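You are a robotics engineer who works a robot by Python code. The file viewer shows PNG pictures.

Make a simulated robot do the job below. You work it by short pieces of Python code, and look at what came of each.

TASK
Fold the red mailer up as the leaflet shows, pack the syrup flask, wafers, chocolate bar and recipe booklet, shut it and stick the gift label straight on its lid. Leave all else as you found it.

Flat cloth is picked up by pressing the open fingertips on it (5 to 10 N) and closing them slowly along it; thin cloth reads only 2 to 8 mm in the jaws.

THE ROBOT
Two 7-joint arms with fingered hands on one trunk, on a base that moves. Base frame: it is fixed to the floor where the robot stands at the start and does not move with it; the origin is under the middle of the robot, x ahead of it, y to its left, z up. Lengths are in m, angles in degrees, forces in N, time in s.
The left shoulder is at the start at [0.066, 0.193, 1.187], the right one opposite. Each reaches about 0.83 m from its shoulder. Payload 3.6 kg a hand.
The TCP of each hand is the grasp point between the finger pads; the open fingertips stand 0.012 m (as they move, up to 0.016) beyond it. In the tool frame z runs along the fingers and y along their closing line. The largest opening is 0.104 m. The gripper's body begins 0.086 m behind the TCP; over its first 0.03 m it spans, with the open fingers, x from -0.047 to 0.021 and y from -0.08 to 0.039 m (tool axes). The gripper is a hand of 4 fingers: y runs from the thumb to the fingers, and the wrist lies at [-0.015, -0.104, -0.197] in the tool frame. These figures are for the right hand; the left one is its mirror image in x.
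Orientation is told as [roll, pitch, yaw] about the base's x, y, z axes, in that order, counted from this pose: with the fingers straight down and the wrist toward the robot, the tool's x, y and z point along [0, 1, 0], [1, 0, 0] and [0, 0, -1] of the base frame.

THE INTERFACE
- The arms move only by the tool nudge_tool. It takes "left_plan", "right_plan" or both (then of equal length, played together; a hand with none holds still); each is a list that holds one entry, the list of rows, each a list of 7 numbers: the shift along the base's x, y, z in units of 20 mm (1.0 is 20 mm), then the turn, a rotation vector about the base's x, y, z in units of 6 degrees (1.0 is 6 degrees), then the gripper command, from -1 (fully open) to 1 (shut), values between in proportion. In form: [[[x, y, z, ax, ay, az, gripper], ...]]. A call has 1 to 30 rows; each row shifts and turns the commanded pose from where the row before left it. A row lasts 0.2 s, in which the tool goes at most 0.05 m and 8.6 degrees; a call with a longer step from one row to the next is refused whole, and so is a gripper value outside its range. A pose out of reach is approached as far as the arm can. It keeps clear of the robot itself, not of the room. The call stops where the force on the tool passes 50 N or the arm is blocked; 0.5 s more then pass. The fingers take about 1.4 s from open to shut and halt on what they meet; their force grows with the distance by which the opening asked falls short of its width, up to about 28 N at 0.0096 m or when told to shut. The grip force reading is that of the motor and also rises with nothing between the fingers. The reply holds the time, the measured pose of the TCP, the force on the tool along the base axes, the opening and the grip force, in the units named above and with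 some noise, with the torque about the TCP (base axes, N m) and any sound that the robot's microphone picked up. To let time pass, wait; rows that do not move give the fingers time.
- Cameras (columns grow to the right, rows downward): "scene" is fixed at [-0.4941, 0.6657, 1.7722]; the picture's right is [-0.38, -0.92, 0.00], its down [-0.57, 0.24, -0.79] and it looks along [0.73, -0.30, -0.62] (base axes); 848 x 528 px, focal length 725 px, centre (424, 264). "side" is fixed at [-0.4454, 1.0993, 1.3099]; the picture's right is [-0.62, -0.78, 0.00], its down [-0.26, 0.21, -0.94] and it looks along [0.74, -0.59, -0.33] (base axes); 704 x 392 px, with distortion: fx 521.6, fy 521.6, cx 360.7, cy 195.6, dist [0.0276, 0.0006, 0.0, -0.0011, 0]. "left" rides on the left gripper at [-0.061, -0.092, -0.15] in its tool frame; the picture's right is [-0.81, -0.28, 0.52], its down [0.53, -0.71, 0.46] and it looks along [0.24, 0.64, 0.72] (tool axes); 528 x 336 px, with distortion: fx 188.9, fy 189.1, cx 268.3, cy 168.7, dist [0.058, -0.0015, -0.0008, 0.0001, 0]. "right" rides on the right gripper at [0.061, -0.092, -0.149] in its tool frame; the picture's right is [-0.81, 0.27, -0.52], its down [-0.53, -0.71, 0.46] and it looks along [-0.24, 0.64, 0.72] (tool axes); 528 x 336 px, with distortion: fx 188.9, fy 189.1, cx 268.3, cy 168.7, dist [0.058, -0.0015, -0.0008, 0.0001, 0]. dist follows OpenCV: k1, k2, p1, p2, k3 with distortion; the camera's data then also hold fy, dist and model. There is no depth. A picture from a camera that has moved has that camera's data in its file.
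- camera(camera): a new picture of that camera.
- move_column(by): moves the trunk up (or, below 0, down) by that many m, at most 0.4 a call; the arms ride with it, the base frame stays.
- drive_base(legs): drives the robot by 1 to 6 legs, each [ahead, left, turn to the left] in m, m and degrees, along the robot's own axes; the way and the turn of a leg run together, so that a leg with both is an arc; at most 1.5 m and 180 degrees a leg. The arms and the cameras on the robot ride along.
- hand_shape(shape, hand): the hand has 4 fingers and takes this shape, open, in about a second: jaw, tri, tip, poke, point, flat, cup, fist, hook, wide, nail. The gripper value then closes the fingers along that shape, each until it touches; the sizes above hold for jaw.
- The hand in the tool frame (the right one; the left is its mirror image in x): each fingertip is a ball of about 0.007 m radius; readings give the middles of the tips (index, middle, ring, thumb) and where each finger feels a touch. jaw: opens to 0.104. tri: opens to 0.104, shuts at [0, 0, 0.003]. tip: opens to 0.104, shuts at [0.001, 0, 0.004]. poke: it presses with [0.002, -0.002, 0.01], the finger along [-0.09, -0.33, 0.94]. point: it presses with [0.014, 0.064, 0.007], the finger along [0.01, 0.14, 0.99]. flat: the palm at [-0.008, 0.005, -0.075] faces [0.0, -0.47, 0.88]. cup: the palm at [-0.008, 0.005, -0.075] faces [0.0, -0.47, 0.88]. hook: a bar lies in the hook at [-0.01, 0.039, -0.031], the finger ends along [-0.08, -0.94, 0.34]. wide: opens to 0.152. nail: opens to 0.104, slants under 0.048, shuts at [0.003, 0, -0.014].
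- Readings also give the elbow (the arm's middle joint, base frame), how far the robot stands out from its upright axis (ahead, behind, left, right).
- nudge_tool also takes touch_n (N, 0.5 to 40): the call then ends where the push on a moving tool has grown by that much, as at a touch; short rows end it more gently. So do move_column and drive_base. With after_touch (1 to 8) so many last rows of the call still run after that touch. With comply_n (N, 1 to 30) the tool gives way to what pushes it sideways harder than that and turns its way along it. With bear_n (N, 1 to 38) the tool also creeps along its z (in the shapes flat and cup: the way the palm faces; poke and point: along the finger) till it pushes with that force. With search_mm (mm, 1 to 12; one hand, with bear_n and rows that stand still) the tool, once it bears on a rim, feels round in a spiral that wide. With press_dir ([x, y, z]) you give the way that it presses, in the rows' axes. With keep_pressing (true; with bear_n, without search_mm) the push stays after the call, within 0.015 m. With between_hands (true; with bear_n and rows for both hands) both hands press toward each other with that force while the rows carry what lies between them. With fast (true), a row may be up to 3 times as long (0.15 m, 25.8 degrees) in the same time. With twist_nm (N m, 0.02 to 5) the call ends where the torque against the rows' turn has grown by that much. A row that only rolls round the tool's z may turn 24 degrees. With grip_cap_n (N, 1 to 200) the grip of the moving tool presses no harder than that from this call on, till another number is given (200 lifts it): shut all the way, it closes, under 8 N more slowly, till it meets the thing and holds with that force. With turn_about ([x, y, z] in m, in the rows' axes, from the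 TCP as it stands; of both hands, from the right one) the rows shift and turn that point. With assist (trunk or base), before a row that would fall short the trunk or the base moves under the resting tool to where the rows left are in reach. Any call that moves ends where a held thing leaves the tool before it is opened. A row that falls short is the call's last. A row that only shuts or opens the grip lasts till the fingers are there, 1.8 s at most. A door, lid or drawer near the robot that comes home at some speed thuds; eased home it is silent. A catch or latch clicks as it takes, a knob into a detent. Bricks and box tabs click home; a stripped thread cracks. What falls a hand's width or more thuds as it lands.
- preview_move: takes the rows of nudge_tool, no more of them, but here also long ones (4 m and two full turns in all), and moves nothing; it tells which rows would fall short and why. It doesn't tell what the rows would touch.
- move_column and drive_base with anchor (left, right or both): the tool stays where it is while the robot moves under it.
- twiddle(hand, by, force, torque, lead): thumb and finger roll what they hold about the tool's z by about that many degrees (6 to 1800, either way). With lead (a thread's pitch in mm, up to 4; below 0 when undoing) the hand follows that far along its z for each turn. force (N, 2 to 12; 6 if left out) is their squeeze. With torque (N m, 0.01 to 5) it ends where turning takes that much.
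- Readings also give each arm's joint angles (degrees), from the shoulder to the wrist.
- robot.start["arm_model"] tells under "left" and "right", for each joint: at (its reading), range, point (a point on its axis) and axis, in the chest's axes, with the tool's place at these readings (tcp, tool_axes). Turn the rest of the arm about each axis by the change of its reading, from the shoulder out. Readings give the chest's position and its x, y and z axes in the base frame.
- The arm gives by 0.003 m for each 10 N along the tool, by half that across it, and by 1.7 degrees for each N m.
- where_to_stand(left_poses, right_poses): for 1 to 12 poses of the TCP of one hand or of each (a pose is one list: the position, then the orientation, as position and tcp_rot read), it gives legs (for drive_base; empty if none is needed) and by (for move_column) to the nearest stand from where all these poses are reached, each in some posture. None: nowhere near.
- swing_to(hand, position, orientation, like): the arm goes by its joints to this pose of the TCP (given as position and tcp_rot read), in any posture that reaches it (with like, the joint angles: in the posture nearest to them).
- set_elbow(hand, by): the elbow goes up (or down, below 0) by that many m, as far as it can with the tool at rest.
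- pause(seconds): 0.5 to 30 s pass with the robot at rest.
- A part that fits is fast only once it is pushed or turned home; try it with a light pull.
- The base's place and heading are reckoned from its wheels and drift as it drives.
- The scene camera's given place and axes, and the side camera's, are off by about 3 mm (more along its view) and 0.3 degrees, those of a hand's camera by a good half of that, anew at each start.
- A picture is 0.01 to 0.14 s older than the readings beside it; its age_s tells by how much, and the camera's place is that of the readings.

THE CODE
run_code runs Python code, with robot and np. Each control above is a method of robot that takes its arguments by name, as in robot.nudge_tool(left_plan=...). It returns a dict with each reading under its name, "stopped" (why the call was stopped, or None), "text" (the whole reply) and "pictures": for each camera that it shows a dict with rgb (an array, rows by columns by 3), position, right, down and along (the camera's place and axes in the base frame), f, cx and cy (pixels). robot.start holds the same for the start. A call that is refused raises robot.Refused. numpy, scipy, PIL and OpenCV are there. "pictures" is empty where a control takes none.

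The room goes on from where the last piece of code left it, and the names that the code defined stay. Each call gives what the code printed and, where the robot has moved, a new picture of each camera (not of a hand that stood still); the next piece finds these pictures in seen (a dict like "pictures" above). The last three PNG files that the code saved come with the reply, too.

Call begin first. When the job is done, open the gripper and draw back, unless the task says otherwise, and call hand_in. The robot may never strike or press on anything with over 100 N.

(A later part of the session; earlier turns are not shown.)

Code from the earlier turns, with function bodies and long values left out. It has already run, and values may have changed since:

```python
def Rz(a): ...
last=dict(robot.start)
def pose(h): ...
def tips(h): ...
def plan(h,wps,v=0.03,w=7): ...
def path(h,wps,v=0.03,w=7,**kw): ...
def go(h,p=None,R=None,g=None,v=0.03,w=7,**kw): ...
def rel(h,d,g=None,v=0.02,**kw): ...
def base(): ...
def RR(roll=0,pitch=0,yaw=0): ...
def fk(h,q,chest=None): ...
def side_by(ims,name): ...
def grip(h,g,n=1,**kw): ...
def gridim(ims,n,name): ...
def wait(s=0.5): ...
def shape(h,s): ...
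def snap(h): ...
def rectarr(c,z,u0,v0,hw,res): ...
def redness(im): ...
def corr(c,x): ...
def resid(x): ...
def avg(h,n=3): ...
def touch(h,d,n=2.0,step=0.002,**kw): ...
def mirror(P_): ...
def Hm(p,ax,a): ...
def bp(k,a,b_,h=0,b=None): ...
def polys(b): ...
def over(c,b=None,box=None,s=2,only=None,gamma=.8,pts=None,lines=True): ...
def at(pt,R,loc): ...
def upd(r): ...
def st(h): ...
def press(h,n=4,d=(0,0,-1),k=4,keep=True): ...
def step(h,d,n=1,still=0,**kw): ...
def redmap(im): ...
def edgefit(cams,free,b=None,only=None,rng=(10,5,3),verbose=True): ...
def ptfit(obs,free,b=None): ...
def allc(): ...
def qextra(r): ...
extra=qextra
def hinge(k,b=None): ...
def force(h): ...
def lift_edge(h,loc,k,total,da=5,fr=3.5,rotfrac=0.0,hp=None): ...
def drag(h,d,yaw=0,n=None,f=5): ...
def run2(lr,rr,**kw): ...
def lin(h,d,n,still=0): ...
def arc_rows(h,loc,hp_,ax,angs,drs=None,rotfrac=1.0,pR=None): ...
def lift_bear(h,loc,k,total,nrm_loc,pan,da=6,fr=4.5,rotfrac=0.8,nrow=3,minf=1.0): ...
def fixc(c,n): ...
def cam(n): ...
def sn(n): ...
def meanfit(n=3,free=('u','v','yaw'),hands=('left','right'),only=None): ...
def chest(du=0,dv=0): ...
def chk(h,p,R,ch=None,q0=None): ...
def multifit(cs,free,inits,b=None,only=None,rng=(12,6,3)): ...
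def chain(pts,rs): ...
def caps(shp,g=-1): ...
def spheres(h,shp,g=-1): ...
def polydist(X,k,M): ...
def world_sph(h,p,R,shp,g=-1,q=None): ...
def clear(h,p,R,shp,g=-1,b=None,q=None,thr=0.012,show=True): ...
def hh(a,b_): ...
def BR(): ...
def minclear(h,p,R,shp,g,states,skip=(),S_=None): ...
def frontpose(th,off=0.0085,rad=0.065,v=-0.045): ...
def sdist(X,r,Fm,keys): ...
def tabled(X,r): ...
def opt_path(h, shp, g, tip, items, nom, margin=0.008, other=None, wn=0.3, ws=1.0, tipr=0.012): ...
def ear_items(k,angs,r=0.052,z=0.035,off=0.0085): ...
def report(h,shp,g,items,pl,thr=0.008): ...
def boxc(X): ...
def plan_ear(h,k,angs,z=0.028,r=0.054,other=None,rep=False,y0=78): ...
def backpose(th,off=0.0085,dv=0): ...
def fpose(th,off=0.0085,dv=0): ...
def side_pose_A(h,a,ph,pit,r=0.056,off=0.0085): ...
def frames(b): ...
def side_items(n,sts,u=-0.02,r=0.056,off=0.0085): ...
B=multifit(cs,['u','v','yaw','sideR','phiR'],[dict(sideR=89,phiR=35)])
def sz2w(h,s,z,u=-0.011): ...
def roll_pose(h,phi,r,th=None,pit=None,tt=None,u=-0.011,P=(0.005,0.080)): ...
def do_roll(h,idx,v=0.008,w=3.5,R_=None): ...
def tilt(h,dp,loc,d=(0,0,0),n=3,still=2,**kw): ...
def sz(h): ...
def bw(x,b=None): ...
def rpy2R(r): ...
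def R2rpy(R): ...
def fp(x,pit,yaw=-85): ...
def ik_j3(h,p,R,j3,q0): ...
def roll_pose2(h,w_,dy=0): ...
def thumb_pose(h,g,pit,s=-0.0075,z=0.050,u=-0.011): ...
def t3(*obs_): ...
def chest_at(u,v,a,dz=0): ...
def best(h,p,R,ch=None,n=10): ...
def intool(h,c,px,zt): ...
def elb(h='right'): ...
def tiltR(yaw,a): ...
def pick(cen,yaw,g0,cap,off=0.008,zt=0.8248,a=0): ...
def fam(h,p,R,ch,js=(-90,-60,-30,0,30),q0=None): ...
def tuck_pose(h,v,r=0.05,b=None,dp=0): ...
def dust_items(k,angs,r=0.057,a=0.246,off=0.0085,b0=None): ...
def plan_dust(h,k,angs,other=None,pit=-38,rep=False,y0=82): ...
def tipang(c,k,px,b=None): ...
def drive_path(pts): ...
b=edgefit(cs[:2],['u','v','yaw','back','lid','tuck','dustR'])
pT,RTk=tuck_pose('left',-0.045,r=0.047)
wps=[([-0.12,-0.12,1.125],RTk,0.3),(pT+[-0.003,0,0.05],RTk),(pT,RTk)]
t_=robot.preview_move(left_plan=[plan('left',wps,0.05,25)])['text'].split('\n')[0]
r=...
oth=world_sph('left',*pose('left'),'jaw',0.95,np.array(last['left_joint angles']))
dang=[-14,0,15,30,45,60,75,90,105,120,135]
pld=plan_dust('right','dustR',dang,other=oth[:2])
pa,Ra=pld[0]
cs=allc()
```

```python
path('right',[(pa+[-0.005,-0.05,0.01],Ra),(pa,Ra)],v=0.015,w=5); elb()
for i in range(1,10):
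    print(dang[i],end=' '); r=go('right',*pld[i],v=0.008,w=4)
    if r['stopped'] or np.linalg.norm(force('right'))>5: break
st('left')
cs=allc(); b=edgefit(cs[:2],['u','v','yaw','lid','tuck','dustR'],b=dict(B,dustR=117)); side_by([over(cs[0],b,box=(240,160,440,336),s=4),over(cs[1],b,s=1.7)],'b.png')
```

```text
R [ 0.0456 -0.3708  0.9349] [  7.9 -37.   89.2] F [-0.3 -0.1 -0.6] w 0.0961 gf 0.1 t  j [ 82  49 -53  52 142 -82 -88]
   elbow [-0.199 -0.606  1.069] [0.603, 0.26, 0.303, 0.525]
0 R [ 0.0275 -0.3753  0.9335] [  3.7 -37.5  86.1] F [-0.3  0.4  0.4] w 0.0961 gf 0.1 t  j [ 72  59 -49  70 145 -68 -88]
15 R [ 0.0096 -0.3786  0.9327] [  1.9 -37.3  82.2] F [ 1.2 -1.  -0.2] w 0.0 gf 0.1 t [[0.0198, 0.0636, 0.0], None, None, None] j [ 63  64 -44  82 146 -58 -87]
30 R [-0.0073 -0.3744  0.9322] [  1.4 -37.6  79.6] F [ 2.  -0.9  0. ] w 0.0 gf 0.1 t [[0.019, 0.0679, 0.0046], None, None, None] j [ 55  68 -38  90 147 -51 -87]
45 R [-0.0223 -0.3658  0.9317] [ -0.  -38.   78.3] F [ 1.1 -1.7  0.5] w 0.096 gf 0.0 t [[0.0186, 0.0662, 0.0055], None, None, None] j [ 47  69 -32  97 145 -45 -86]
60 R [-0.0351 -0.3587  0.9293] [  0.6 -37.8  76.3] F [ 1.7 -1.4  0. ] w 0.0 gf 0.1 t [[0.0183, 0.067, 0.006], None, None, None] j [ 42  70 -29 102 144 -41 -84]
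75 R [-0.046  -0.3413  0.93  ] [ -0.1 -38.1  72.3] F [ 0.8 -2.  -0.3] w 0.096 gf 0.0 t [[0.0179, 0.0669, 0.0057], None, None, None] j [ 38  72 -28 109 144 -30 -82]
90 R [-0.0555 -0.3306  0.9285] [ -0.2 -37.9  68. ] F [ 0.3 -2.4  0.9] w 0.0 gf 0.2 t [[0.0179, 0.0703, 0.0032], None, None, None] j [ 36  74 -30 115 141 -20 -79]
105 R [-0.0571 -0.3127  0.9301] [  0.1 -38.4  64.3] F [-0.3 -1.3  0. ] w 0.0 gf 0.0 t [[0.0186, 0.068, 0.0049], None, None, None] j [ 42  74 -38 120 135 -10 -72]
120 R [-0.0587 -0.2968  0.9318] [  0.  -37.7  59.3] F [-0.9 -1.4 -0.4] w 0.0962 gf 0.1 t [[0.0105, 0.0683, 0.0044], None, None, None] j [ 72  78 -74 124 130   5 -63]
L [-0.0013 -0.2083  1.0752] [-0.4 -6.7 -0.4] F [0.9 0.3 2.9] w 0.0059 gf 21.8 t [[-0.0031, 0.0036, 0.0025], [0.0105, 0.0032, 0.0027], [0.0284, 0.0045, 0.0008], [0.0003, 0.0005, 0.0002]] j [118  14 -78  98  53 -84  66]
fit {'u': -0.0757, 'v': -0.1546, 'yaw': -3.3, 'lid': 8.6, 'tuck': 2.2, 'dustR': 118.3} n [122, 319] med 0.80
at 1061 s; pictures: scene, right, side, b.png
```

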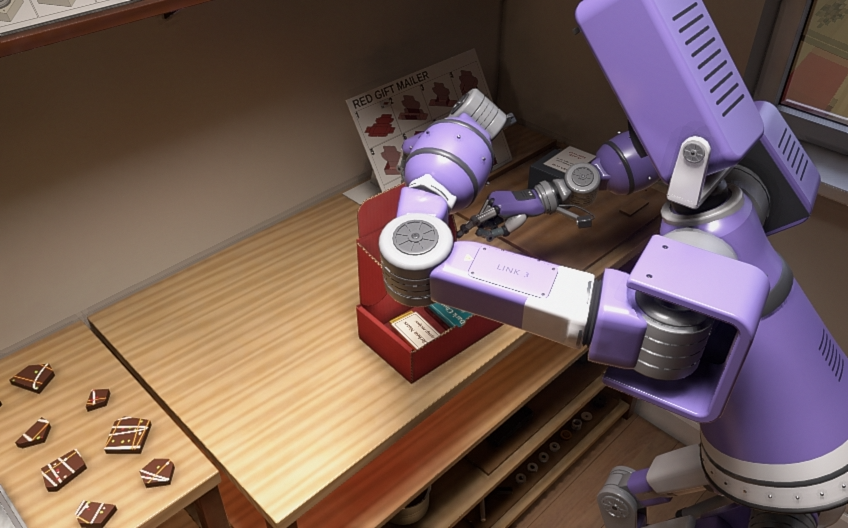

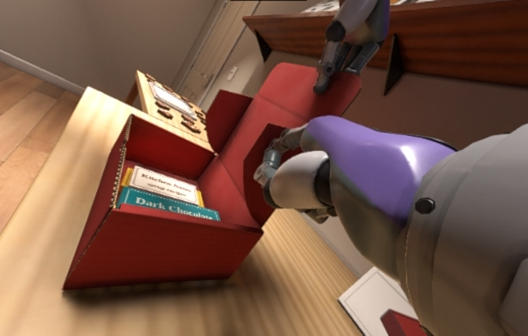

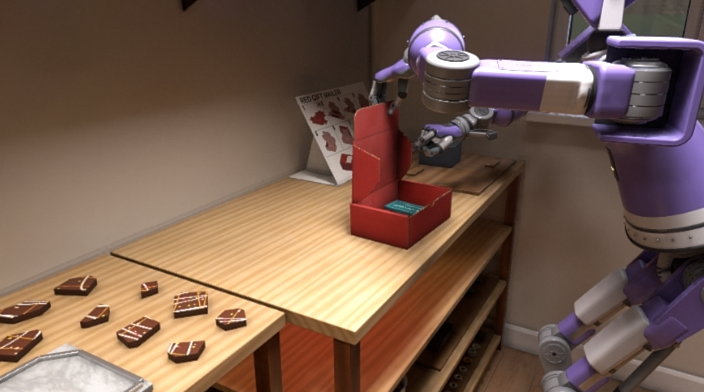

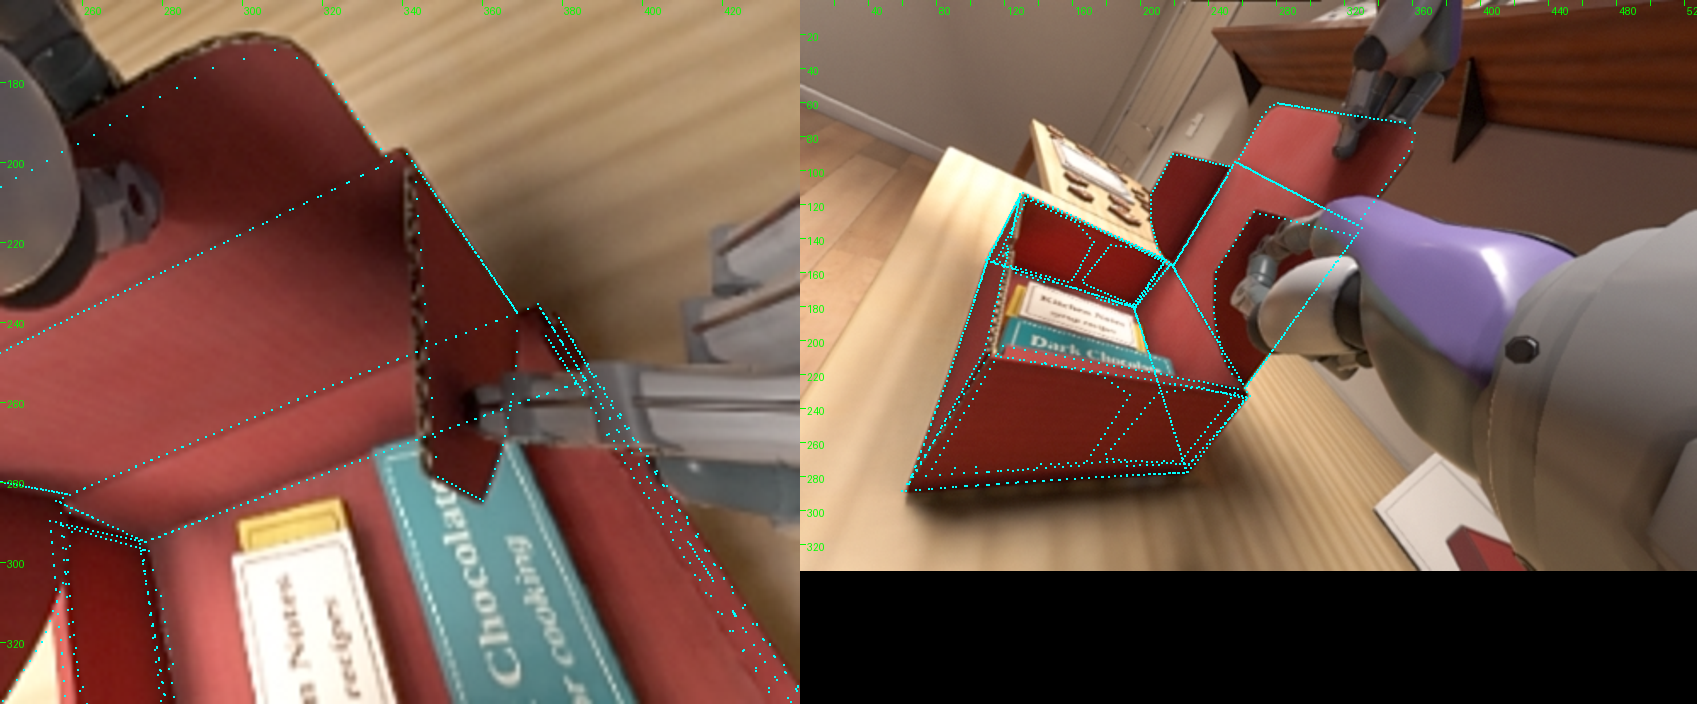

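```python
B.update({k:b[k] for k in ('u','v','yaw','lid','tuck')})
dang=[60,80,100,120,130,138]
pld=plan_dust('right','dustR',dang,other=oth[:2])
path('right',pld[3:],v=0.006,w=3); wait(0.5)
cA=allc(); bA=edgefit(cA[:2],['u','v','yaw','lid','tuck','dustR'],b=dict(B,dustR=136))
path('right',[pld[i] for i in (4,3,2,1,0)],v=0.012,w=5)
cs=allc(); b=edgefit(cs[:2],['u','v','yaw','lid','tuck'],b=dict(B,dustR=93))
side_by([over(cA[0],bA,box=(240,160,440,336),s=4),over(cs[0],b,box=(240,160,440,336),s=4)],'a.png')
```

```text
R [-0.0655 -0.274   0.9298] [  0.2 -38.2  52. ] F [-0.9 -1.6  0.1] w 0.0001 gf 0.1 t [[0.0107, 0.0693, 0.0049], None, None, None] j [ 83  74 -89 130 148  22 -79]
fit {'u': -0.0752, 'v': -0.1545, 'yaw': -3.3, 'lid': 8.9, 'tuck': 1.5, 'dustR': 135.3} n [123, 290] med 0.62
R [-0.0493 -0.3518  0.9308] [ -0.1 -37.7  72.4] F [0.7 0.1 0.3] w 0.0 gf 0.2 t  j [ 27  66 -12 110 131 -36 -73]
fit {'u': -0.076, 'v': -0.1565, 'yaw': -2.5, 'lid': 8.3, 'tuck': -0.3} n [119, 303] med 1.19
at 1066 s; pictures: scene, right, side, a.png
```

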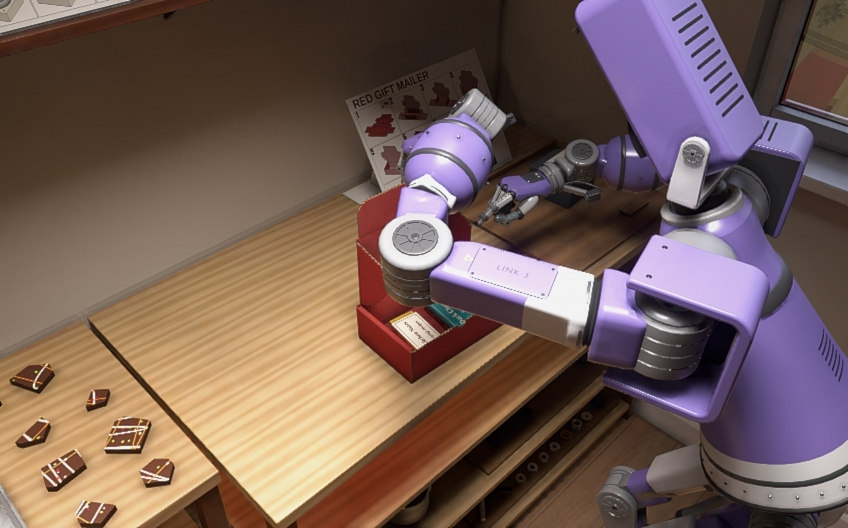

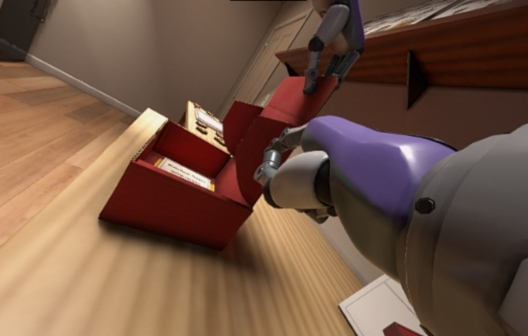

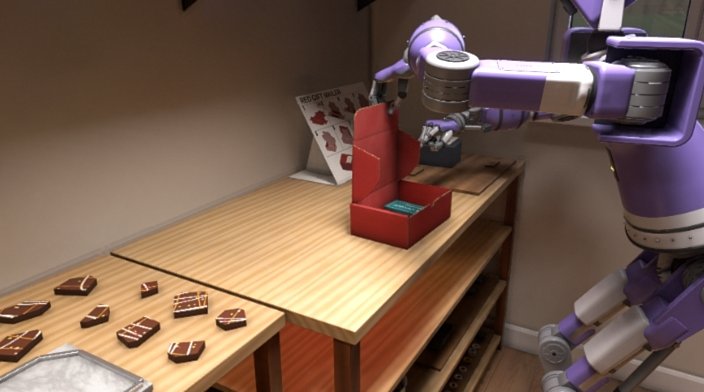

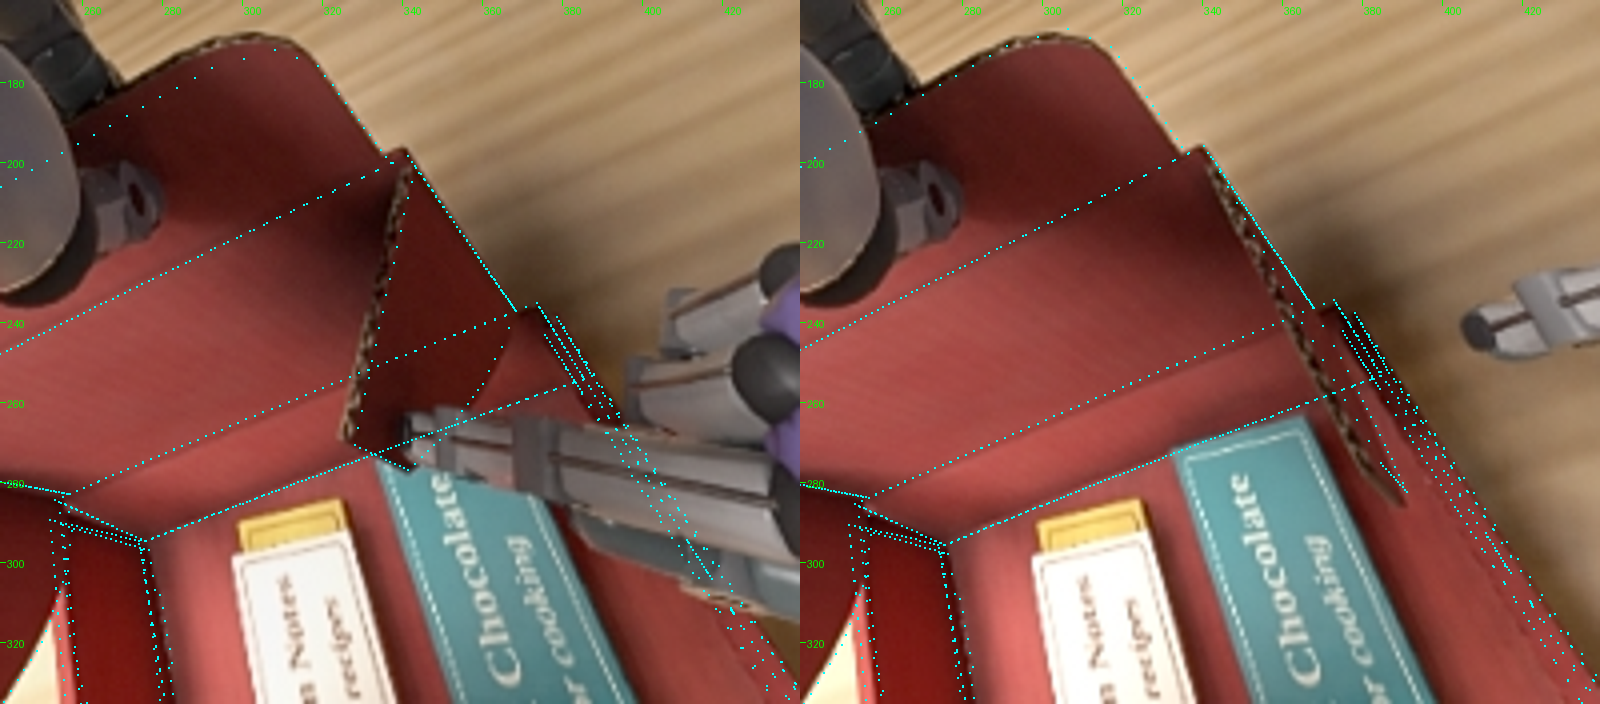

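```python
B['dustR']=95
path('right',[([-0.06,-0.40,0.95],RR(0,-30,70)),([-0.06,-0.43,1.0],RR(0,-22,60))],v=0.02,w=6); elb(); wait(0.5)
cs=allc(); b=edgefit(cs[:2],['u','v','yaw','back','lid','tuck']); B.update(b)
pL,RL=pose('left'); M=frames(B)['tuck']; x_=np.linalg.inv(M)@np.r_[pL,1]; print('pinch in tuck',x_[:3]-[0.303,0,0])
rT,vT=x_[0]-0.303,x_[1]; lid0=B['lid']
def tstate(th): return dict(B,tuck=th,lid=lid0-9*min(1,th/80))
TH_S=[10,20,32,45,58,70,82,92,100]
wps=[tuck_pose('left',vT,rT,tstate(t_)) for t_ in TH_S]
print(robot.preview_move(left_plan=[plan('left',wps,0.03,8)])['text'].split('\n')[0])
q=None
for t_,(p_,R_) in zip(TH_S,wps): q=chk('left',p_,R_,q0=q); clear('left',p_,R_,'jaw',0.95,b=tstate(t_),q=q,thr=0.03)
side_by([over(cs[0],b,s=1.7),over(cs[1],b,s=1.7)],'b.png')
```

```text
R [-0.0586 -0.4312  1.0006] [  0.2 -22.1  60. ] F [-0.5  0.5 -0.2] w 0.0 gf 0.0 t  j [-17  78  42 122 112 -39 -36]
   elbow [-0.372 -0.744  1.137] [0.603, 0.26, 0.304, 0.569]
fit {'u': -0.0727, 'v': -0.1558, 'yaw': -4.2, 'back': 88.0, 'lid': 3.6, 'tuck': -0.2} n [116, 339] med 0.81
pinch in tuck [ 0.047  -0.0472 -0.0014]
every row is in reach
left [-0.0072 -0.208   1.0745] [ -0. -10.  -4.] err 0.000 [122.  18. -83. 103.  53. -78.  68.] marg 36 elb [-0.27  0.08  1.21]
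     tuck:0@(0,-8,3)
left [-0.0113 -0.2077  1.0726] [  0. -19.  -4.] err 0.000 [117.  20. -83. 111.  39. -79.  74.] marg 32 elb [-0.27  0.09  1.19]
     tuck:0@(0,-8,3)
left [-0.0157 -0.2074  1.0689] [  0. -30.  -4.] err 0.000 [108.  22. -80. 119.  21. -81.  75.] marg 25 elb [-0.28  0.1   1.14]
     tuck:0@(0,-8,3)
left [-0.0195 -0.2071  1.0632] [  0. -42.  -4.] err 0.000 [ 86.  20. -67. 124.  -3. -80.  63.] marg 20 elb [-0.31  0.08  1.03]
     tuck:0@(0,-8,3)
left [-0.0221 -0.2069  1.0559] [  0. -53.  -4.] err 0.000 [ 69.  18. -62. 124. -24. -68.  58.] marg 19 elb [-0.36  0.06  0.96]
     tuck:0@(0,-8,3)
left [-0.0232 -0.2068  1.0482] [  0. -64.  -4.] err 0.000 [ 58.  18. -59. 121. -43. -54.  64.] marg 22 elb [-0.4   0.04  0.93]
     tuck:0@(0,-8,3)
left [-0.0235 -0.2068  1.0395] [  0. -75.  -4.] err 0.000 [ 53.  18. -60. 115. -67. -46.  83.] marg 29 elb [-0.42  0.04  0.92]
     tuck:0@(0,-8,3)
left [-0.0249 -0.2067  1.0314] [ -0. -85.  -4.] err 0.000 [ 56.  19. -67. 106. -88. -52. 104.] marg 37 elb [-0.41  0.05  0.92]
     tuck:0@(0,-8,3)
left [-0.0251 -0.2067  1.0249] [-180.  -87.  176.] err 0.000 [ 61.  19. -74.  98. -99. -62. 117.] marg 42 elb [-0.39  0.05  0.93]
     tuck:0@(0,-8,3) front:26@(35,-104,-197)
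at 1068 s; pictures: scene, right, side, b.png
```

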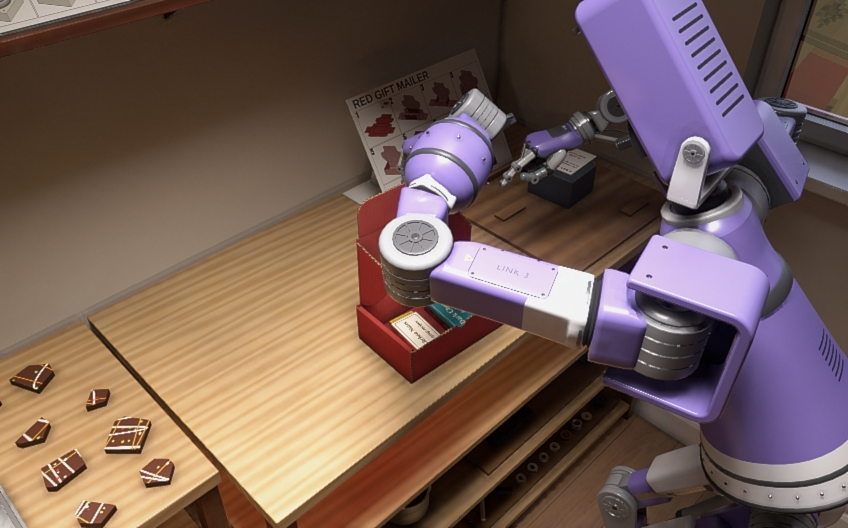

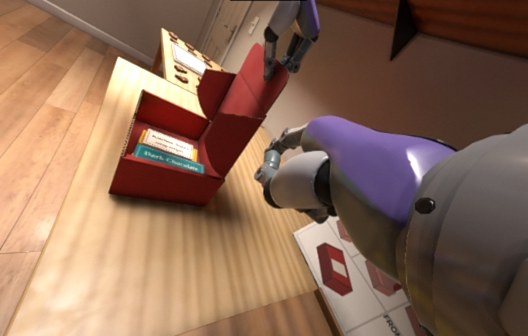

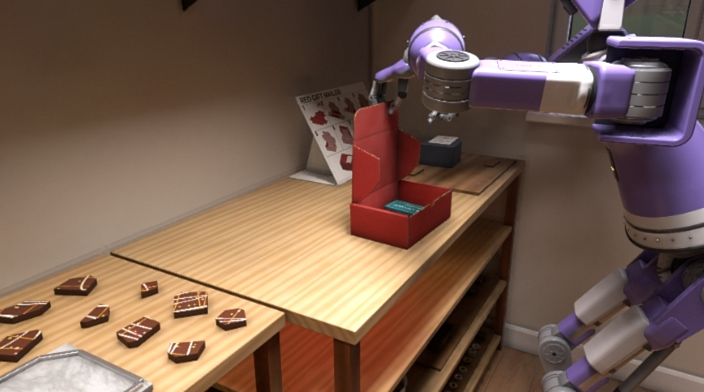

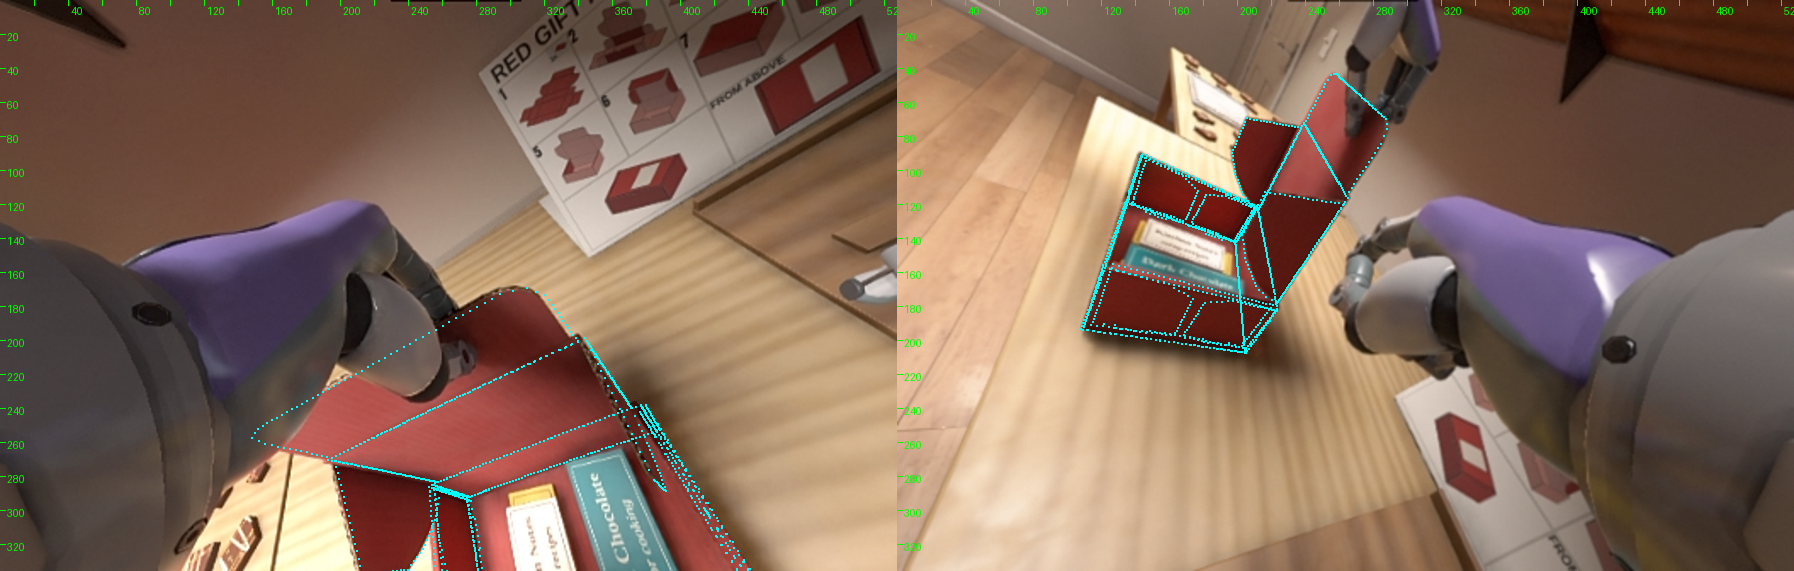

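```python
import inspect
print(B)
print(TH_S)
for w in wps: print(np.round(w[0],4), np.round(R2rpy(w[1]),1))
st('left'); st('right')
cs=allc()
```

```text
{'front': 88, 'back': 88.03217282348048, 'lid': 3.550643288700897, 'tuck': -0.1961623461783858, 'efL': 90, 'ebL': 90, 'sideL': 90, 'rimL': 0.0, 'inL': 0.0, 'dustL': 97, 'efR': 90, 'ebR': 90, 'sideR': 90, 'rimR': -22.69575641069499, 'inR': 35.60002252822958, 'dustR': 95, 'u': -0.07267845255423588, 'v': -0.1558495522743206, 'yaw': -4.208492795115477, 'pitch': 0, 'dz': 0, 'phiR': 180, 'phiL': 180}
[10, 20, 32, 45, 58, 70, 82, 92, 100]
[-0.0072 -0.208   1.0745] [ -0.  -10.5  -4.2]
[-0.0113 -0.2077  1.0726] [  0.  -19.3  -4.2]
[-0.0157 -0.2074  1.0689] [  0.  -30.   -4.2]
[-0.0195 -0.2071  1.0632] [  0.  -41.5  -4.2]
[-0.0221 -0.2069  1.0559] [  0.  -53.1  -4.2]
[-0.0232 -0.2068  1.0482] [  0.  -63.7  -4.2]
[-0.0235 -0.2068  1.0395] [  0.  -74.6  -4.2]
[-0.0249 -0.2067  1.0314] [ -0.  -84.6  -4.2]
[-0.0251 -0.2067  1.0249] [-180.   -87.4  175.8]
L [-0.0013 -0.2084  1.0752] [-0.3 -6.7 -0.5] F [0.2 0.1 3.4] w 0.0063 gf 21.5 t [[-0.0018, 0.0049, 0.0021], [0.0122, 0.0036, 0.0032], [0.028, 0.0049, 0.0011], [0.0003, 0.001, 0.0011]] j [118  15 -78  98  53 -84  66]
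R [-0.0585 -0.4312  1.0007] [  0.2 -22.1  60.1] F [-0.1 -0.5  0.2] w 0.0 gf 0.1 t  j [-17  78  42 122 112 -39 -36]
at 1068 s; pictures: none, as the robot has not moved
```

```python
Bq=dict(B,yaw=-2.5)
def tst(th): return dict(Bq,tuck=th,lid=lid0-9*min(1,th/80))
print(lid0, vT, rT)
p0,Ra=pose('left'); pe,Re=tuck_pose('left',vT,rT,tst(0)); print(p0,pe,R2rpy(Re))
off=p0-pe; print(off)
wps=[(lambda w:(w[0]+off*np.array([1,1,0]),w[1]))(tuck_pose('left',vT,rT,tst(t))) for t in TH_S]
r=path('left',wps[:4],v=0.01,w=4)
print(r['stopped'])
cs=allc(); 
side_by([over(cs[1],tst(45),s=1.6),over(cs[3],tst(45),box=(250,60,600,330),s=2.2)],'a.png')
```

```text
3.550643288700897 -0.04719756867114918 0.046983185367615754
[-0.0013 -0.2084  1.0752] [-0.0013 -0.2062  1.0752] [ 0.     -1.5828 -2.5   ]
[-0.     -0.0022  0.    ]
L [-0.0198 -0.2059  1.0683] [ -0.4 -42.   -2.2] F [-1.7  2.8 12.2] w 0.0063 gf 22.4 t [[-0.0091, 0.0049, 0.002], [0.0123, 0.0061, 0.0007], [0.0289, 0.0078, 0.0003], [-0.0004, 0.0018, 0.0009]] j [109  24 -90 124   4 -82  87]
None
at 1071 s; pictures: scene, left, side, a.png
```

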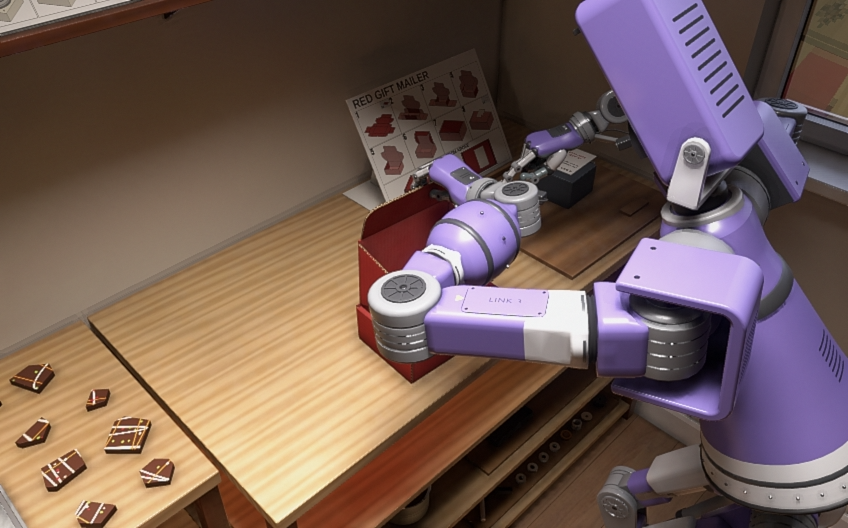

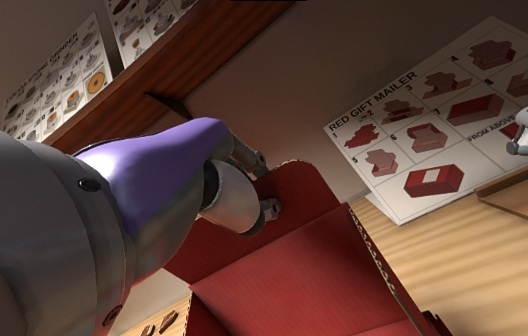

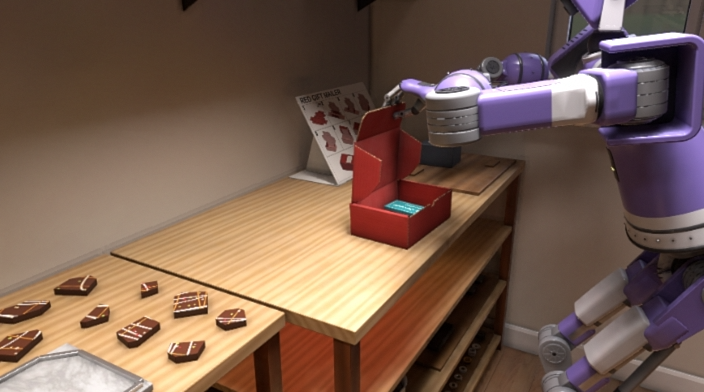

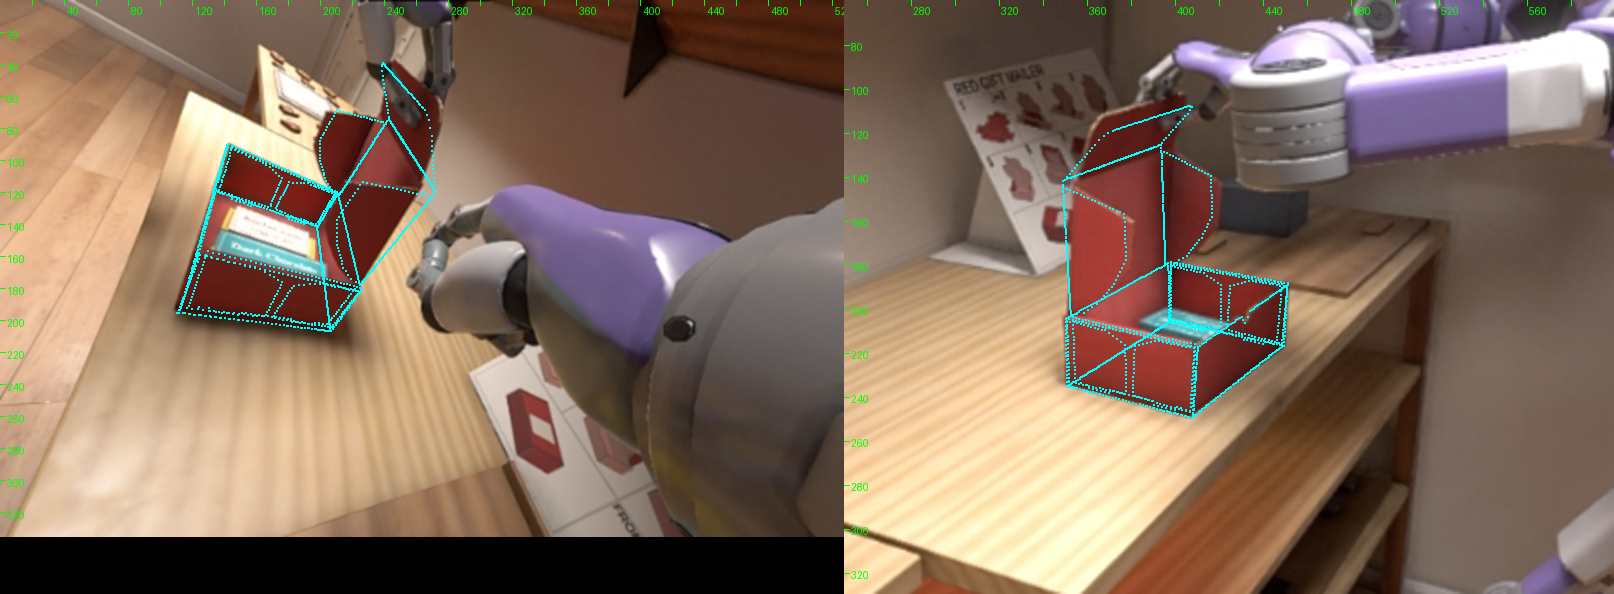

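```python
b1=edgefit(cs,['u','v','yaw','back','lid','tuck'],b=dict(Bq,tuck=30,lid=2))
b1=edgefit(cs,['u','v','yaw','back','lid','tuck'],b=b1)
print(np.round(tips('left'),4))
Mi=np.linalg.inv(frames(b1)['tuck'])
for t in tips('left'): print(np.round((Mi@np.r_[t,1])[:3]-[0.303,0,0],4))
side_by([over(cs[1],b1,box=(120,0,330,220),s=3.5),over(cs[0],b1,box=(150,100,450,336),s=3)],'a.png')
print(last['text'] if 'text' in last else last.keys())
```

```text
fit {'u': -0.0721, 'v': -0.155, 'yaw': -4.2, 'back': 86.7, 'lid': 6.8, 'tuck': 16.8} n [69, 324, 200, 360] med 0.55
fit {'u': -0.0721, 'v': -0.155, 'yaw': -4.2, 'back': 86.8, 'lid': 6.8, 'tuck': 16.9} n [69, 324, 201, 360] med 0.59
[[-0.0103 -0.2152  1.0709]
 [-0.0095 -0.1944  1.0725]
 [-0.0092 -0.1777  1.0742]
 [-0.0226 -0.2063  1.0677]]
[ 0.0422 -0.0554 -0.0101]
[ 0.0439 -0.0346 -0.0099]
[ 0.0458 -0.018  -0.0096]
[ 0.0437 -0.0475  0.0031]
time: 1070.6
left_position: [0.5087, 0.2307, 1.0683]
left_tcp_rot: [-0.4, -42.0, 19.7]
left_wrist_force: [-2.6, 2.0, 12.2]
left_torque: [-0.03, 0.09, -0.07]
left_grip_width: 0.0063
left_gripper_force: 22.4
left_shape: jaw
left_fingertips: [[-0.0089, 0.0091, 0.0047], [0.0119, 0.0101, 0.0034], [0.0286, 0.011, 0.0018], [-0.0005, -0.0024, -0.0014]]
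left_touch: [[-0.0091, 0.0049, 0.002], [0.0123, 0.0061, 0.0007], [0.0289, 0.0078, 0.0003], [-0.0004, 0.0018, 0.0009]]
left_joint angles: [109.4, 23.6, -89.8, 123.5, 4.0, -82.5, 87.3]
left_elbow: [0.1479, 0.4193, 1.1435]
right_position: [0.5548, 0.0081, 1.0012]
right_tcp_rot: [0.1, -22.1, 82.0]
right_wrist_force: [0.5, 0.2, 0.0]
right_torque: [-0.01, -0.03, 0.0]
right_grip_width: 0.0
right_gripper_force: 0.0
right_shape: point
right_fingertips: [[0.0143, 0.0628, -0.0004], [-0.0105, -0.0068, -0.0573], [-0.0249, -0.0083, -0.0619], [0.0178, 0.0303, -0.0273]]
right_joint angles: [-16.7, 78.3, 42.4, 121.5, 112.0, -39.4, -35.6]
right_elbow: [0.3797, -0.4004, 1.1368]
left joints allow a turn about the tool's z of: [190.0, -40.0]
trunk travel left (down, up): [-0.415, 0.121]
robot x, y, heading: [0.0318, -0.0285, 37.1]
stands out: [0.567, 0.26, 0.346, 0.568]
chest position: [0.074, -0.0012, 1.189]
chest axes: [[0.7105, 0.5369, -0.4548], [-0.6033, 0.7975, -0.0009], [0.3623, 0.275, 0.8906]]
at 1071 s; pictures: a.png
```

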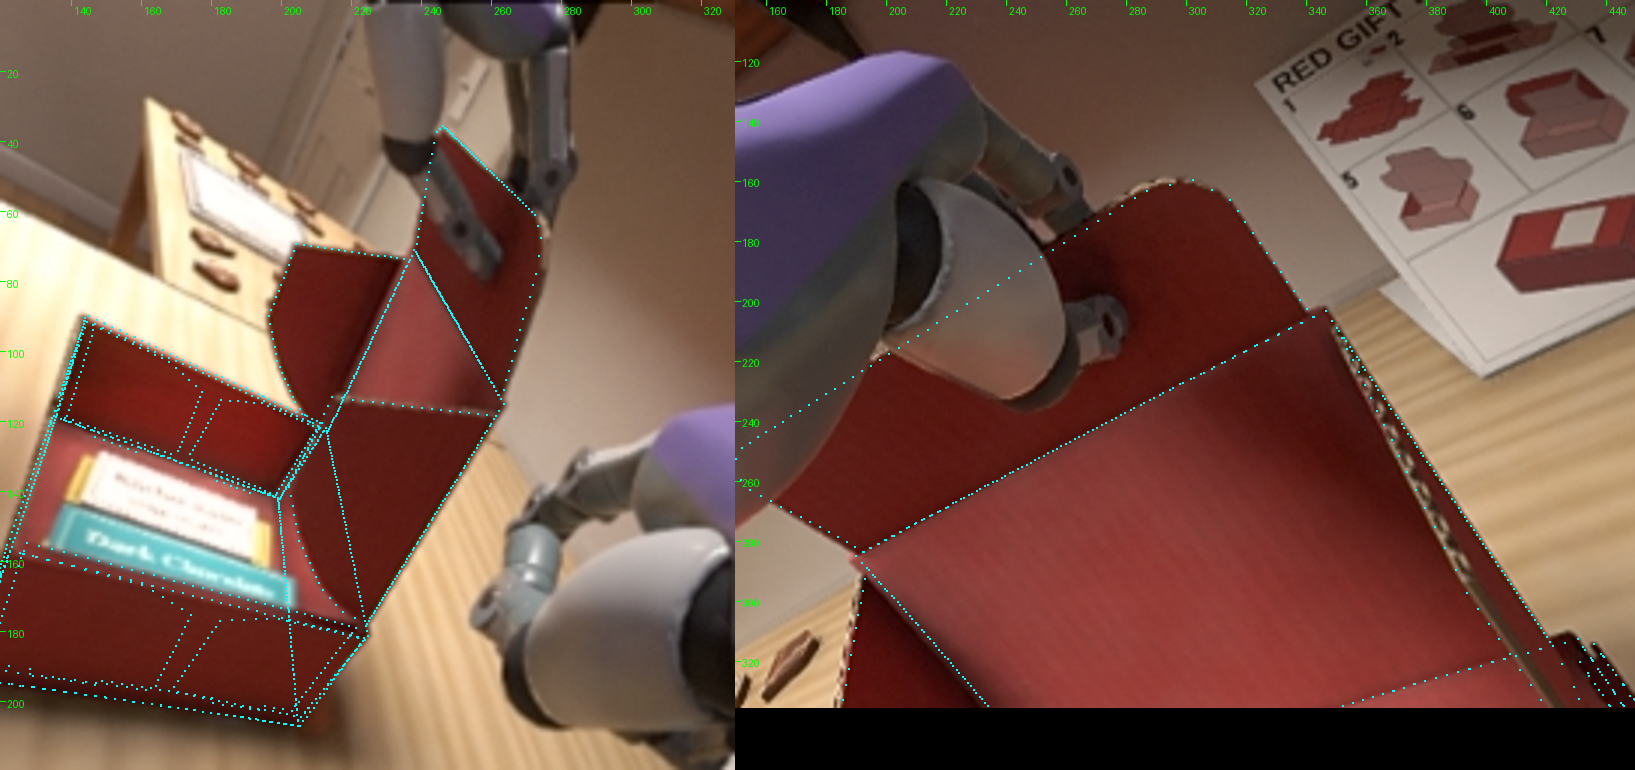

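```python
B.update(b1)
def tpose(th,lid,r=0.044,dp=0): 
    b=dict(B,tuck=th,lid=lid); tot=b['back']+lid+th-90
    return bp('tuck',0.303+r,-0.0475,-0.0035,b),Rz(-3.5)@RR(0,-tot+dp,0)
print(tpose(16.9,6.8)[0],pose('left')[0])
p,R=tpose(40,3,dp=-3); print(p,R2rpy(R))
r=go('left',p,R,v=0.003,w=3); wait(0.6); st('left')
cs=allc(); b1=edgefit(cs,['u','v','yaw','back','lid','tuck'],b=dict(B,tuck=36,lid=3))
Mi=np.linalg.inv(frames(b1)['tuck'])
for t in tips('left'): print(np.round((Mi@np.r_[t,1])[:3]-[0.303,0,0],4))
side_by([over(cs[1],b1,box=(120,0,330,220),s=3.5),over(cs[0],b1,box=(150,100,450,336),s=3)],'a.png')
```

```text
[-0.0167 -0.2067  1.0703] [-0.0198 -0.2059  1.0683]
[-0.0201 -0.2065  1.0642] [ -0.     -42.7871  -3.5   ]
L [-0.0207 -0.2053  1.0662] [  0.2 -42.6  -3.2] F [-2.8  4.6 15.5] w 0.0067 gf 22.2 t [[-0.0085, 0.0072, 0.0021], [0.0122, 0.007, 0.0022], [0.0294, 0.0083, -0.0002], [-0.0012, 0.0042, 0.0012]] j [109  24 -90 124   2 -82  87]
L [-0.021  -0.2053  1.0661] [  0.1 -42.8  -3.4] F [-1.8  4.7 14.8] w 0.007 gf 22.0 t [[-0.0087, 0.007, 0.0018], [0.0126, 0.0073, 0.0019], [0.0289, 0.0081, 0.0003], [-0.0011, 0.0039, 0.0014]] j [109  24 -90 124   2 -82  87]
fit {'u': -0.0719, 'v': -0.1544, 'yaw': -3.9, 'back': 86.6, 'lid': 6.6, 'tuck': 18.7} n [67, 315, 181, 358] med 0.72
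[ 0.0418 -0.0554 -0.0087]
[ 0.0419 -0.0355 -0.0089]
[ 0.0447 -0.0181 -0.0086]
[ 0.0429 -0.048   0.0024]
at 1072 s; pictures: scene, side, a.png
```

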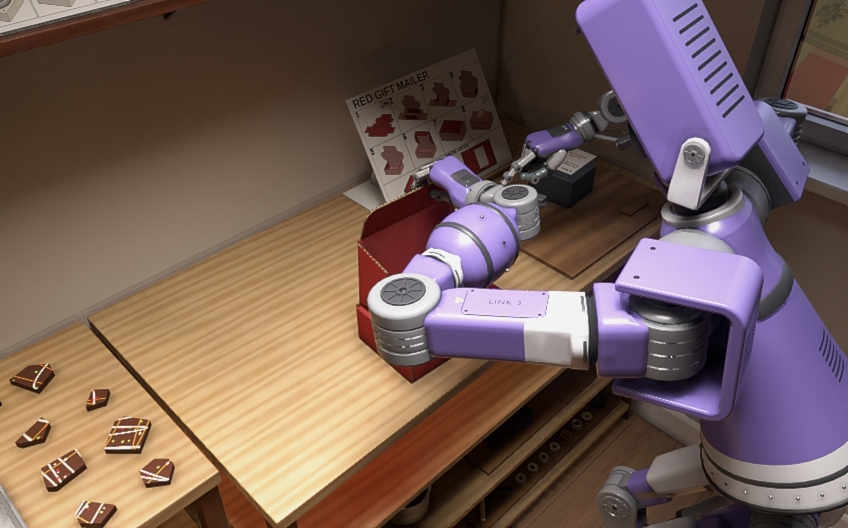

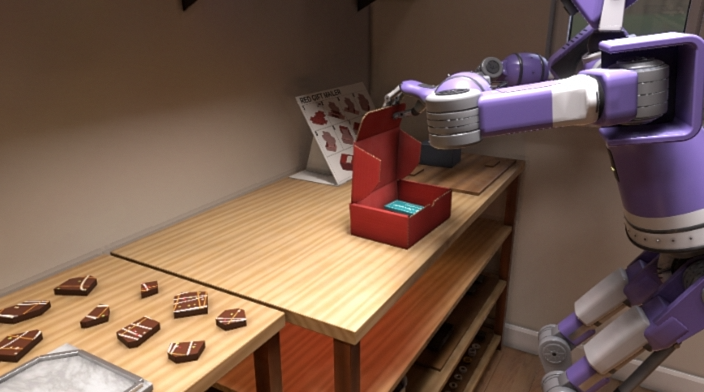

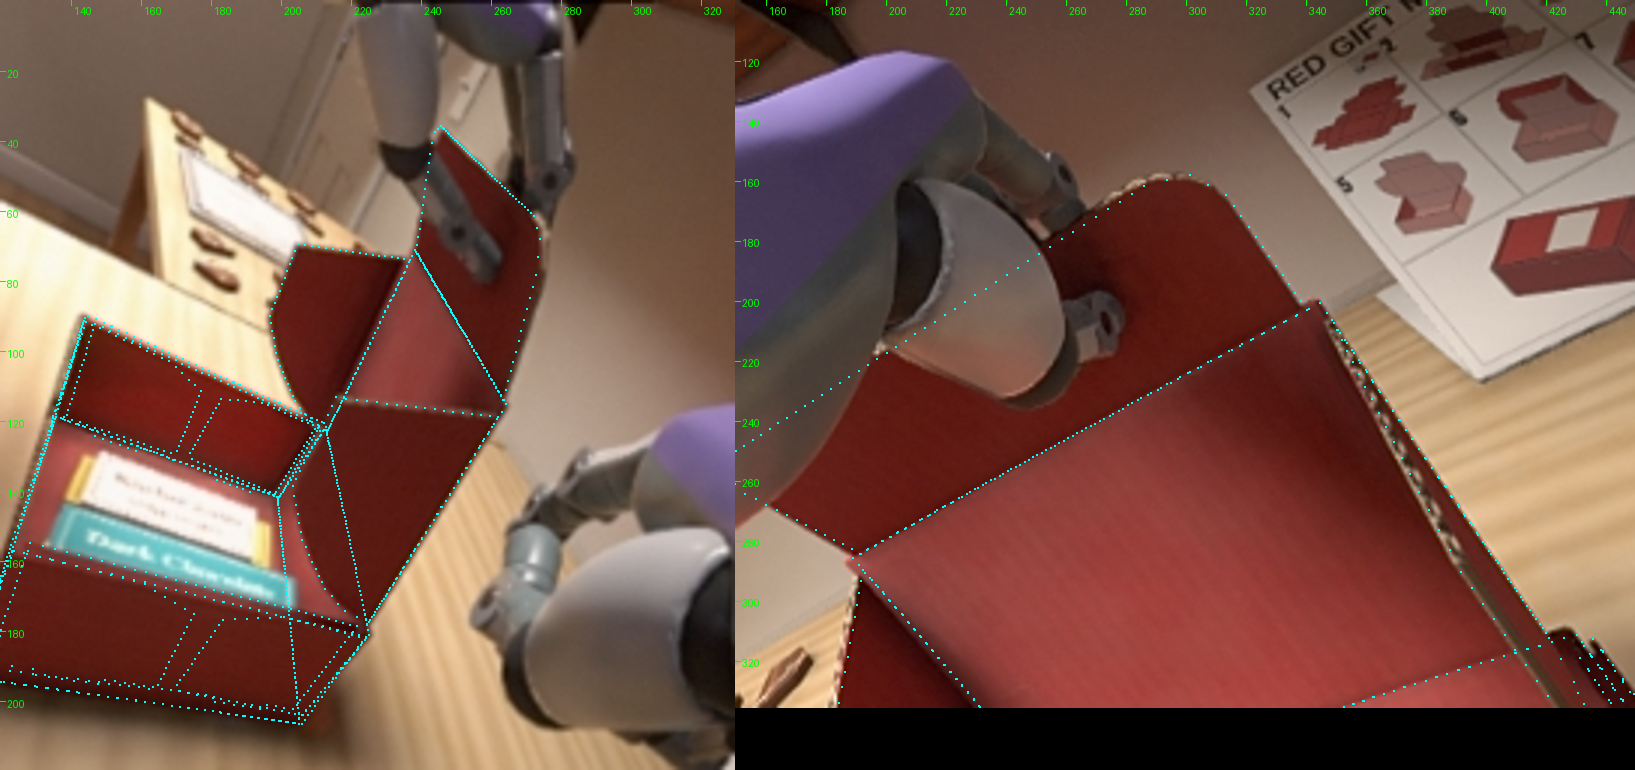

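```python
B.update(b1)
p,R=tpose(50,4,r=0.043,dp=-6); p[1]=-0.2040; print(p,R2rpy(R))
r=go('left',p,R,v=0.002,w=2.5); wait(0.6); st('left')
cs=allc(); b1=edgefit(cs,['u','v','yaw','back','lid','tuck'],b=dict(B,tuck=40,lid=4)); b1=edgefit(cs,['u','v','yaw','back','lid','tuck'],b=b1)
Mi=np.linalg.inv(frames(b1)['tuck'])
for t in tips('left'): print(np.round((Mi@np.r_[t,1])[:3]-[0.303,0,0],4))
side_by([over(cs[1],b1,box=(120,0,330,220),s=3.5),over(cs[0],b1,box=(150,100,450,336),s=3)],'a.png')
```

```text
[-0.0268 -0.204   1.0582] [ -0.     -56.5729  -3.5   ]
L [-0.0266 -0.2052  1.0585] [ -0.2 -56.9  -3.6] F [-3.   1.5 15.4] w 0.0081 gf 22.1 t [[-0.0043, 0.0069, 0.0019], [0.0123, 0.0076, 0.0034], [0.0277, 0.0079, -0.0012], [-0.0008, 0.0042, -0.0002]] j [102  25 -97 125 -23 -82  94]
L [-0.026  -0.205   1.0585] [ -0.3 -56.8  -3.6] F [-2.1  1.6 13.7] w 0.0079 gf 22.1 t [[-0.0049, 0.0072, 0.0018], [0.0123, 0.007, 0.0027], [0.0283, 0.0079, -0.0006], [0.0009, 0.0041, 0.0007]] j [102  25 -97 125 -23 -82  94]
fit {'u': -0.0716, 'v': -0.155, 'yaw': -4.2, 'back': 85.3, 'lid': 7.1, 'tuck': 37.7} n [52, 329, 130, 363] med 0.74
fit {'u': -0.0716, 'v': -0.155, 'yaw': -4.2, 'back': 85.3, 'lid': 7.1, 'tuck': 37.8} n [53, 328, 130, 362] med 0.74
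[ 0.0397 -0.0509 -0.0112]
[ 0.0395 -0.0346 -0.0107]
[ 0.0436 -0.019  -0.0108]
[ 0.0419 -0.0464  0.0007]
at 1074 s; pictures: scene, left, side, a.png
```

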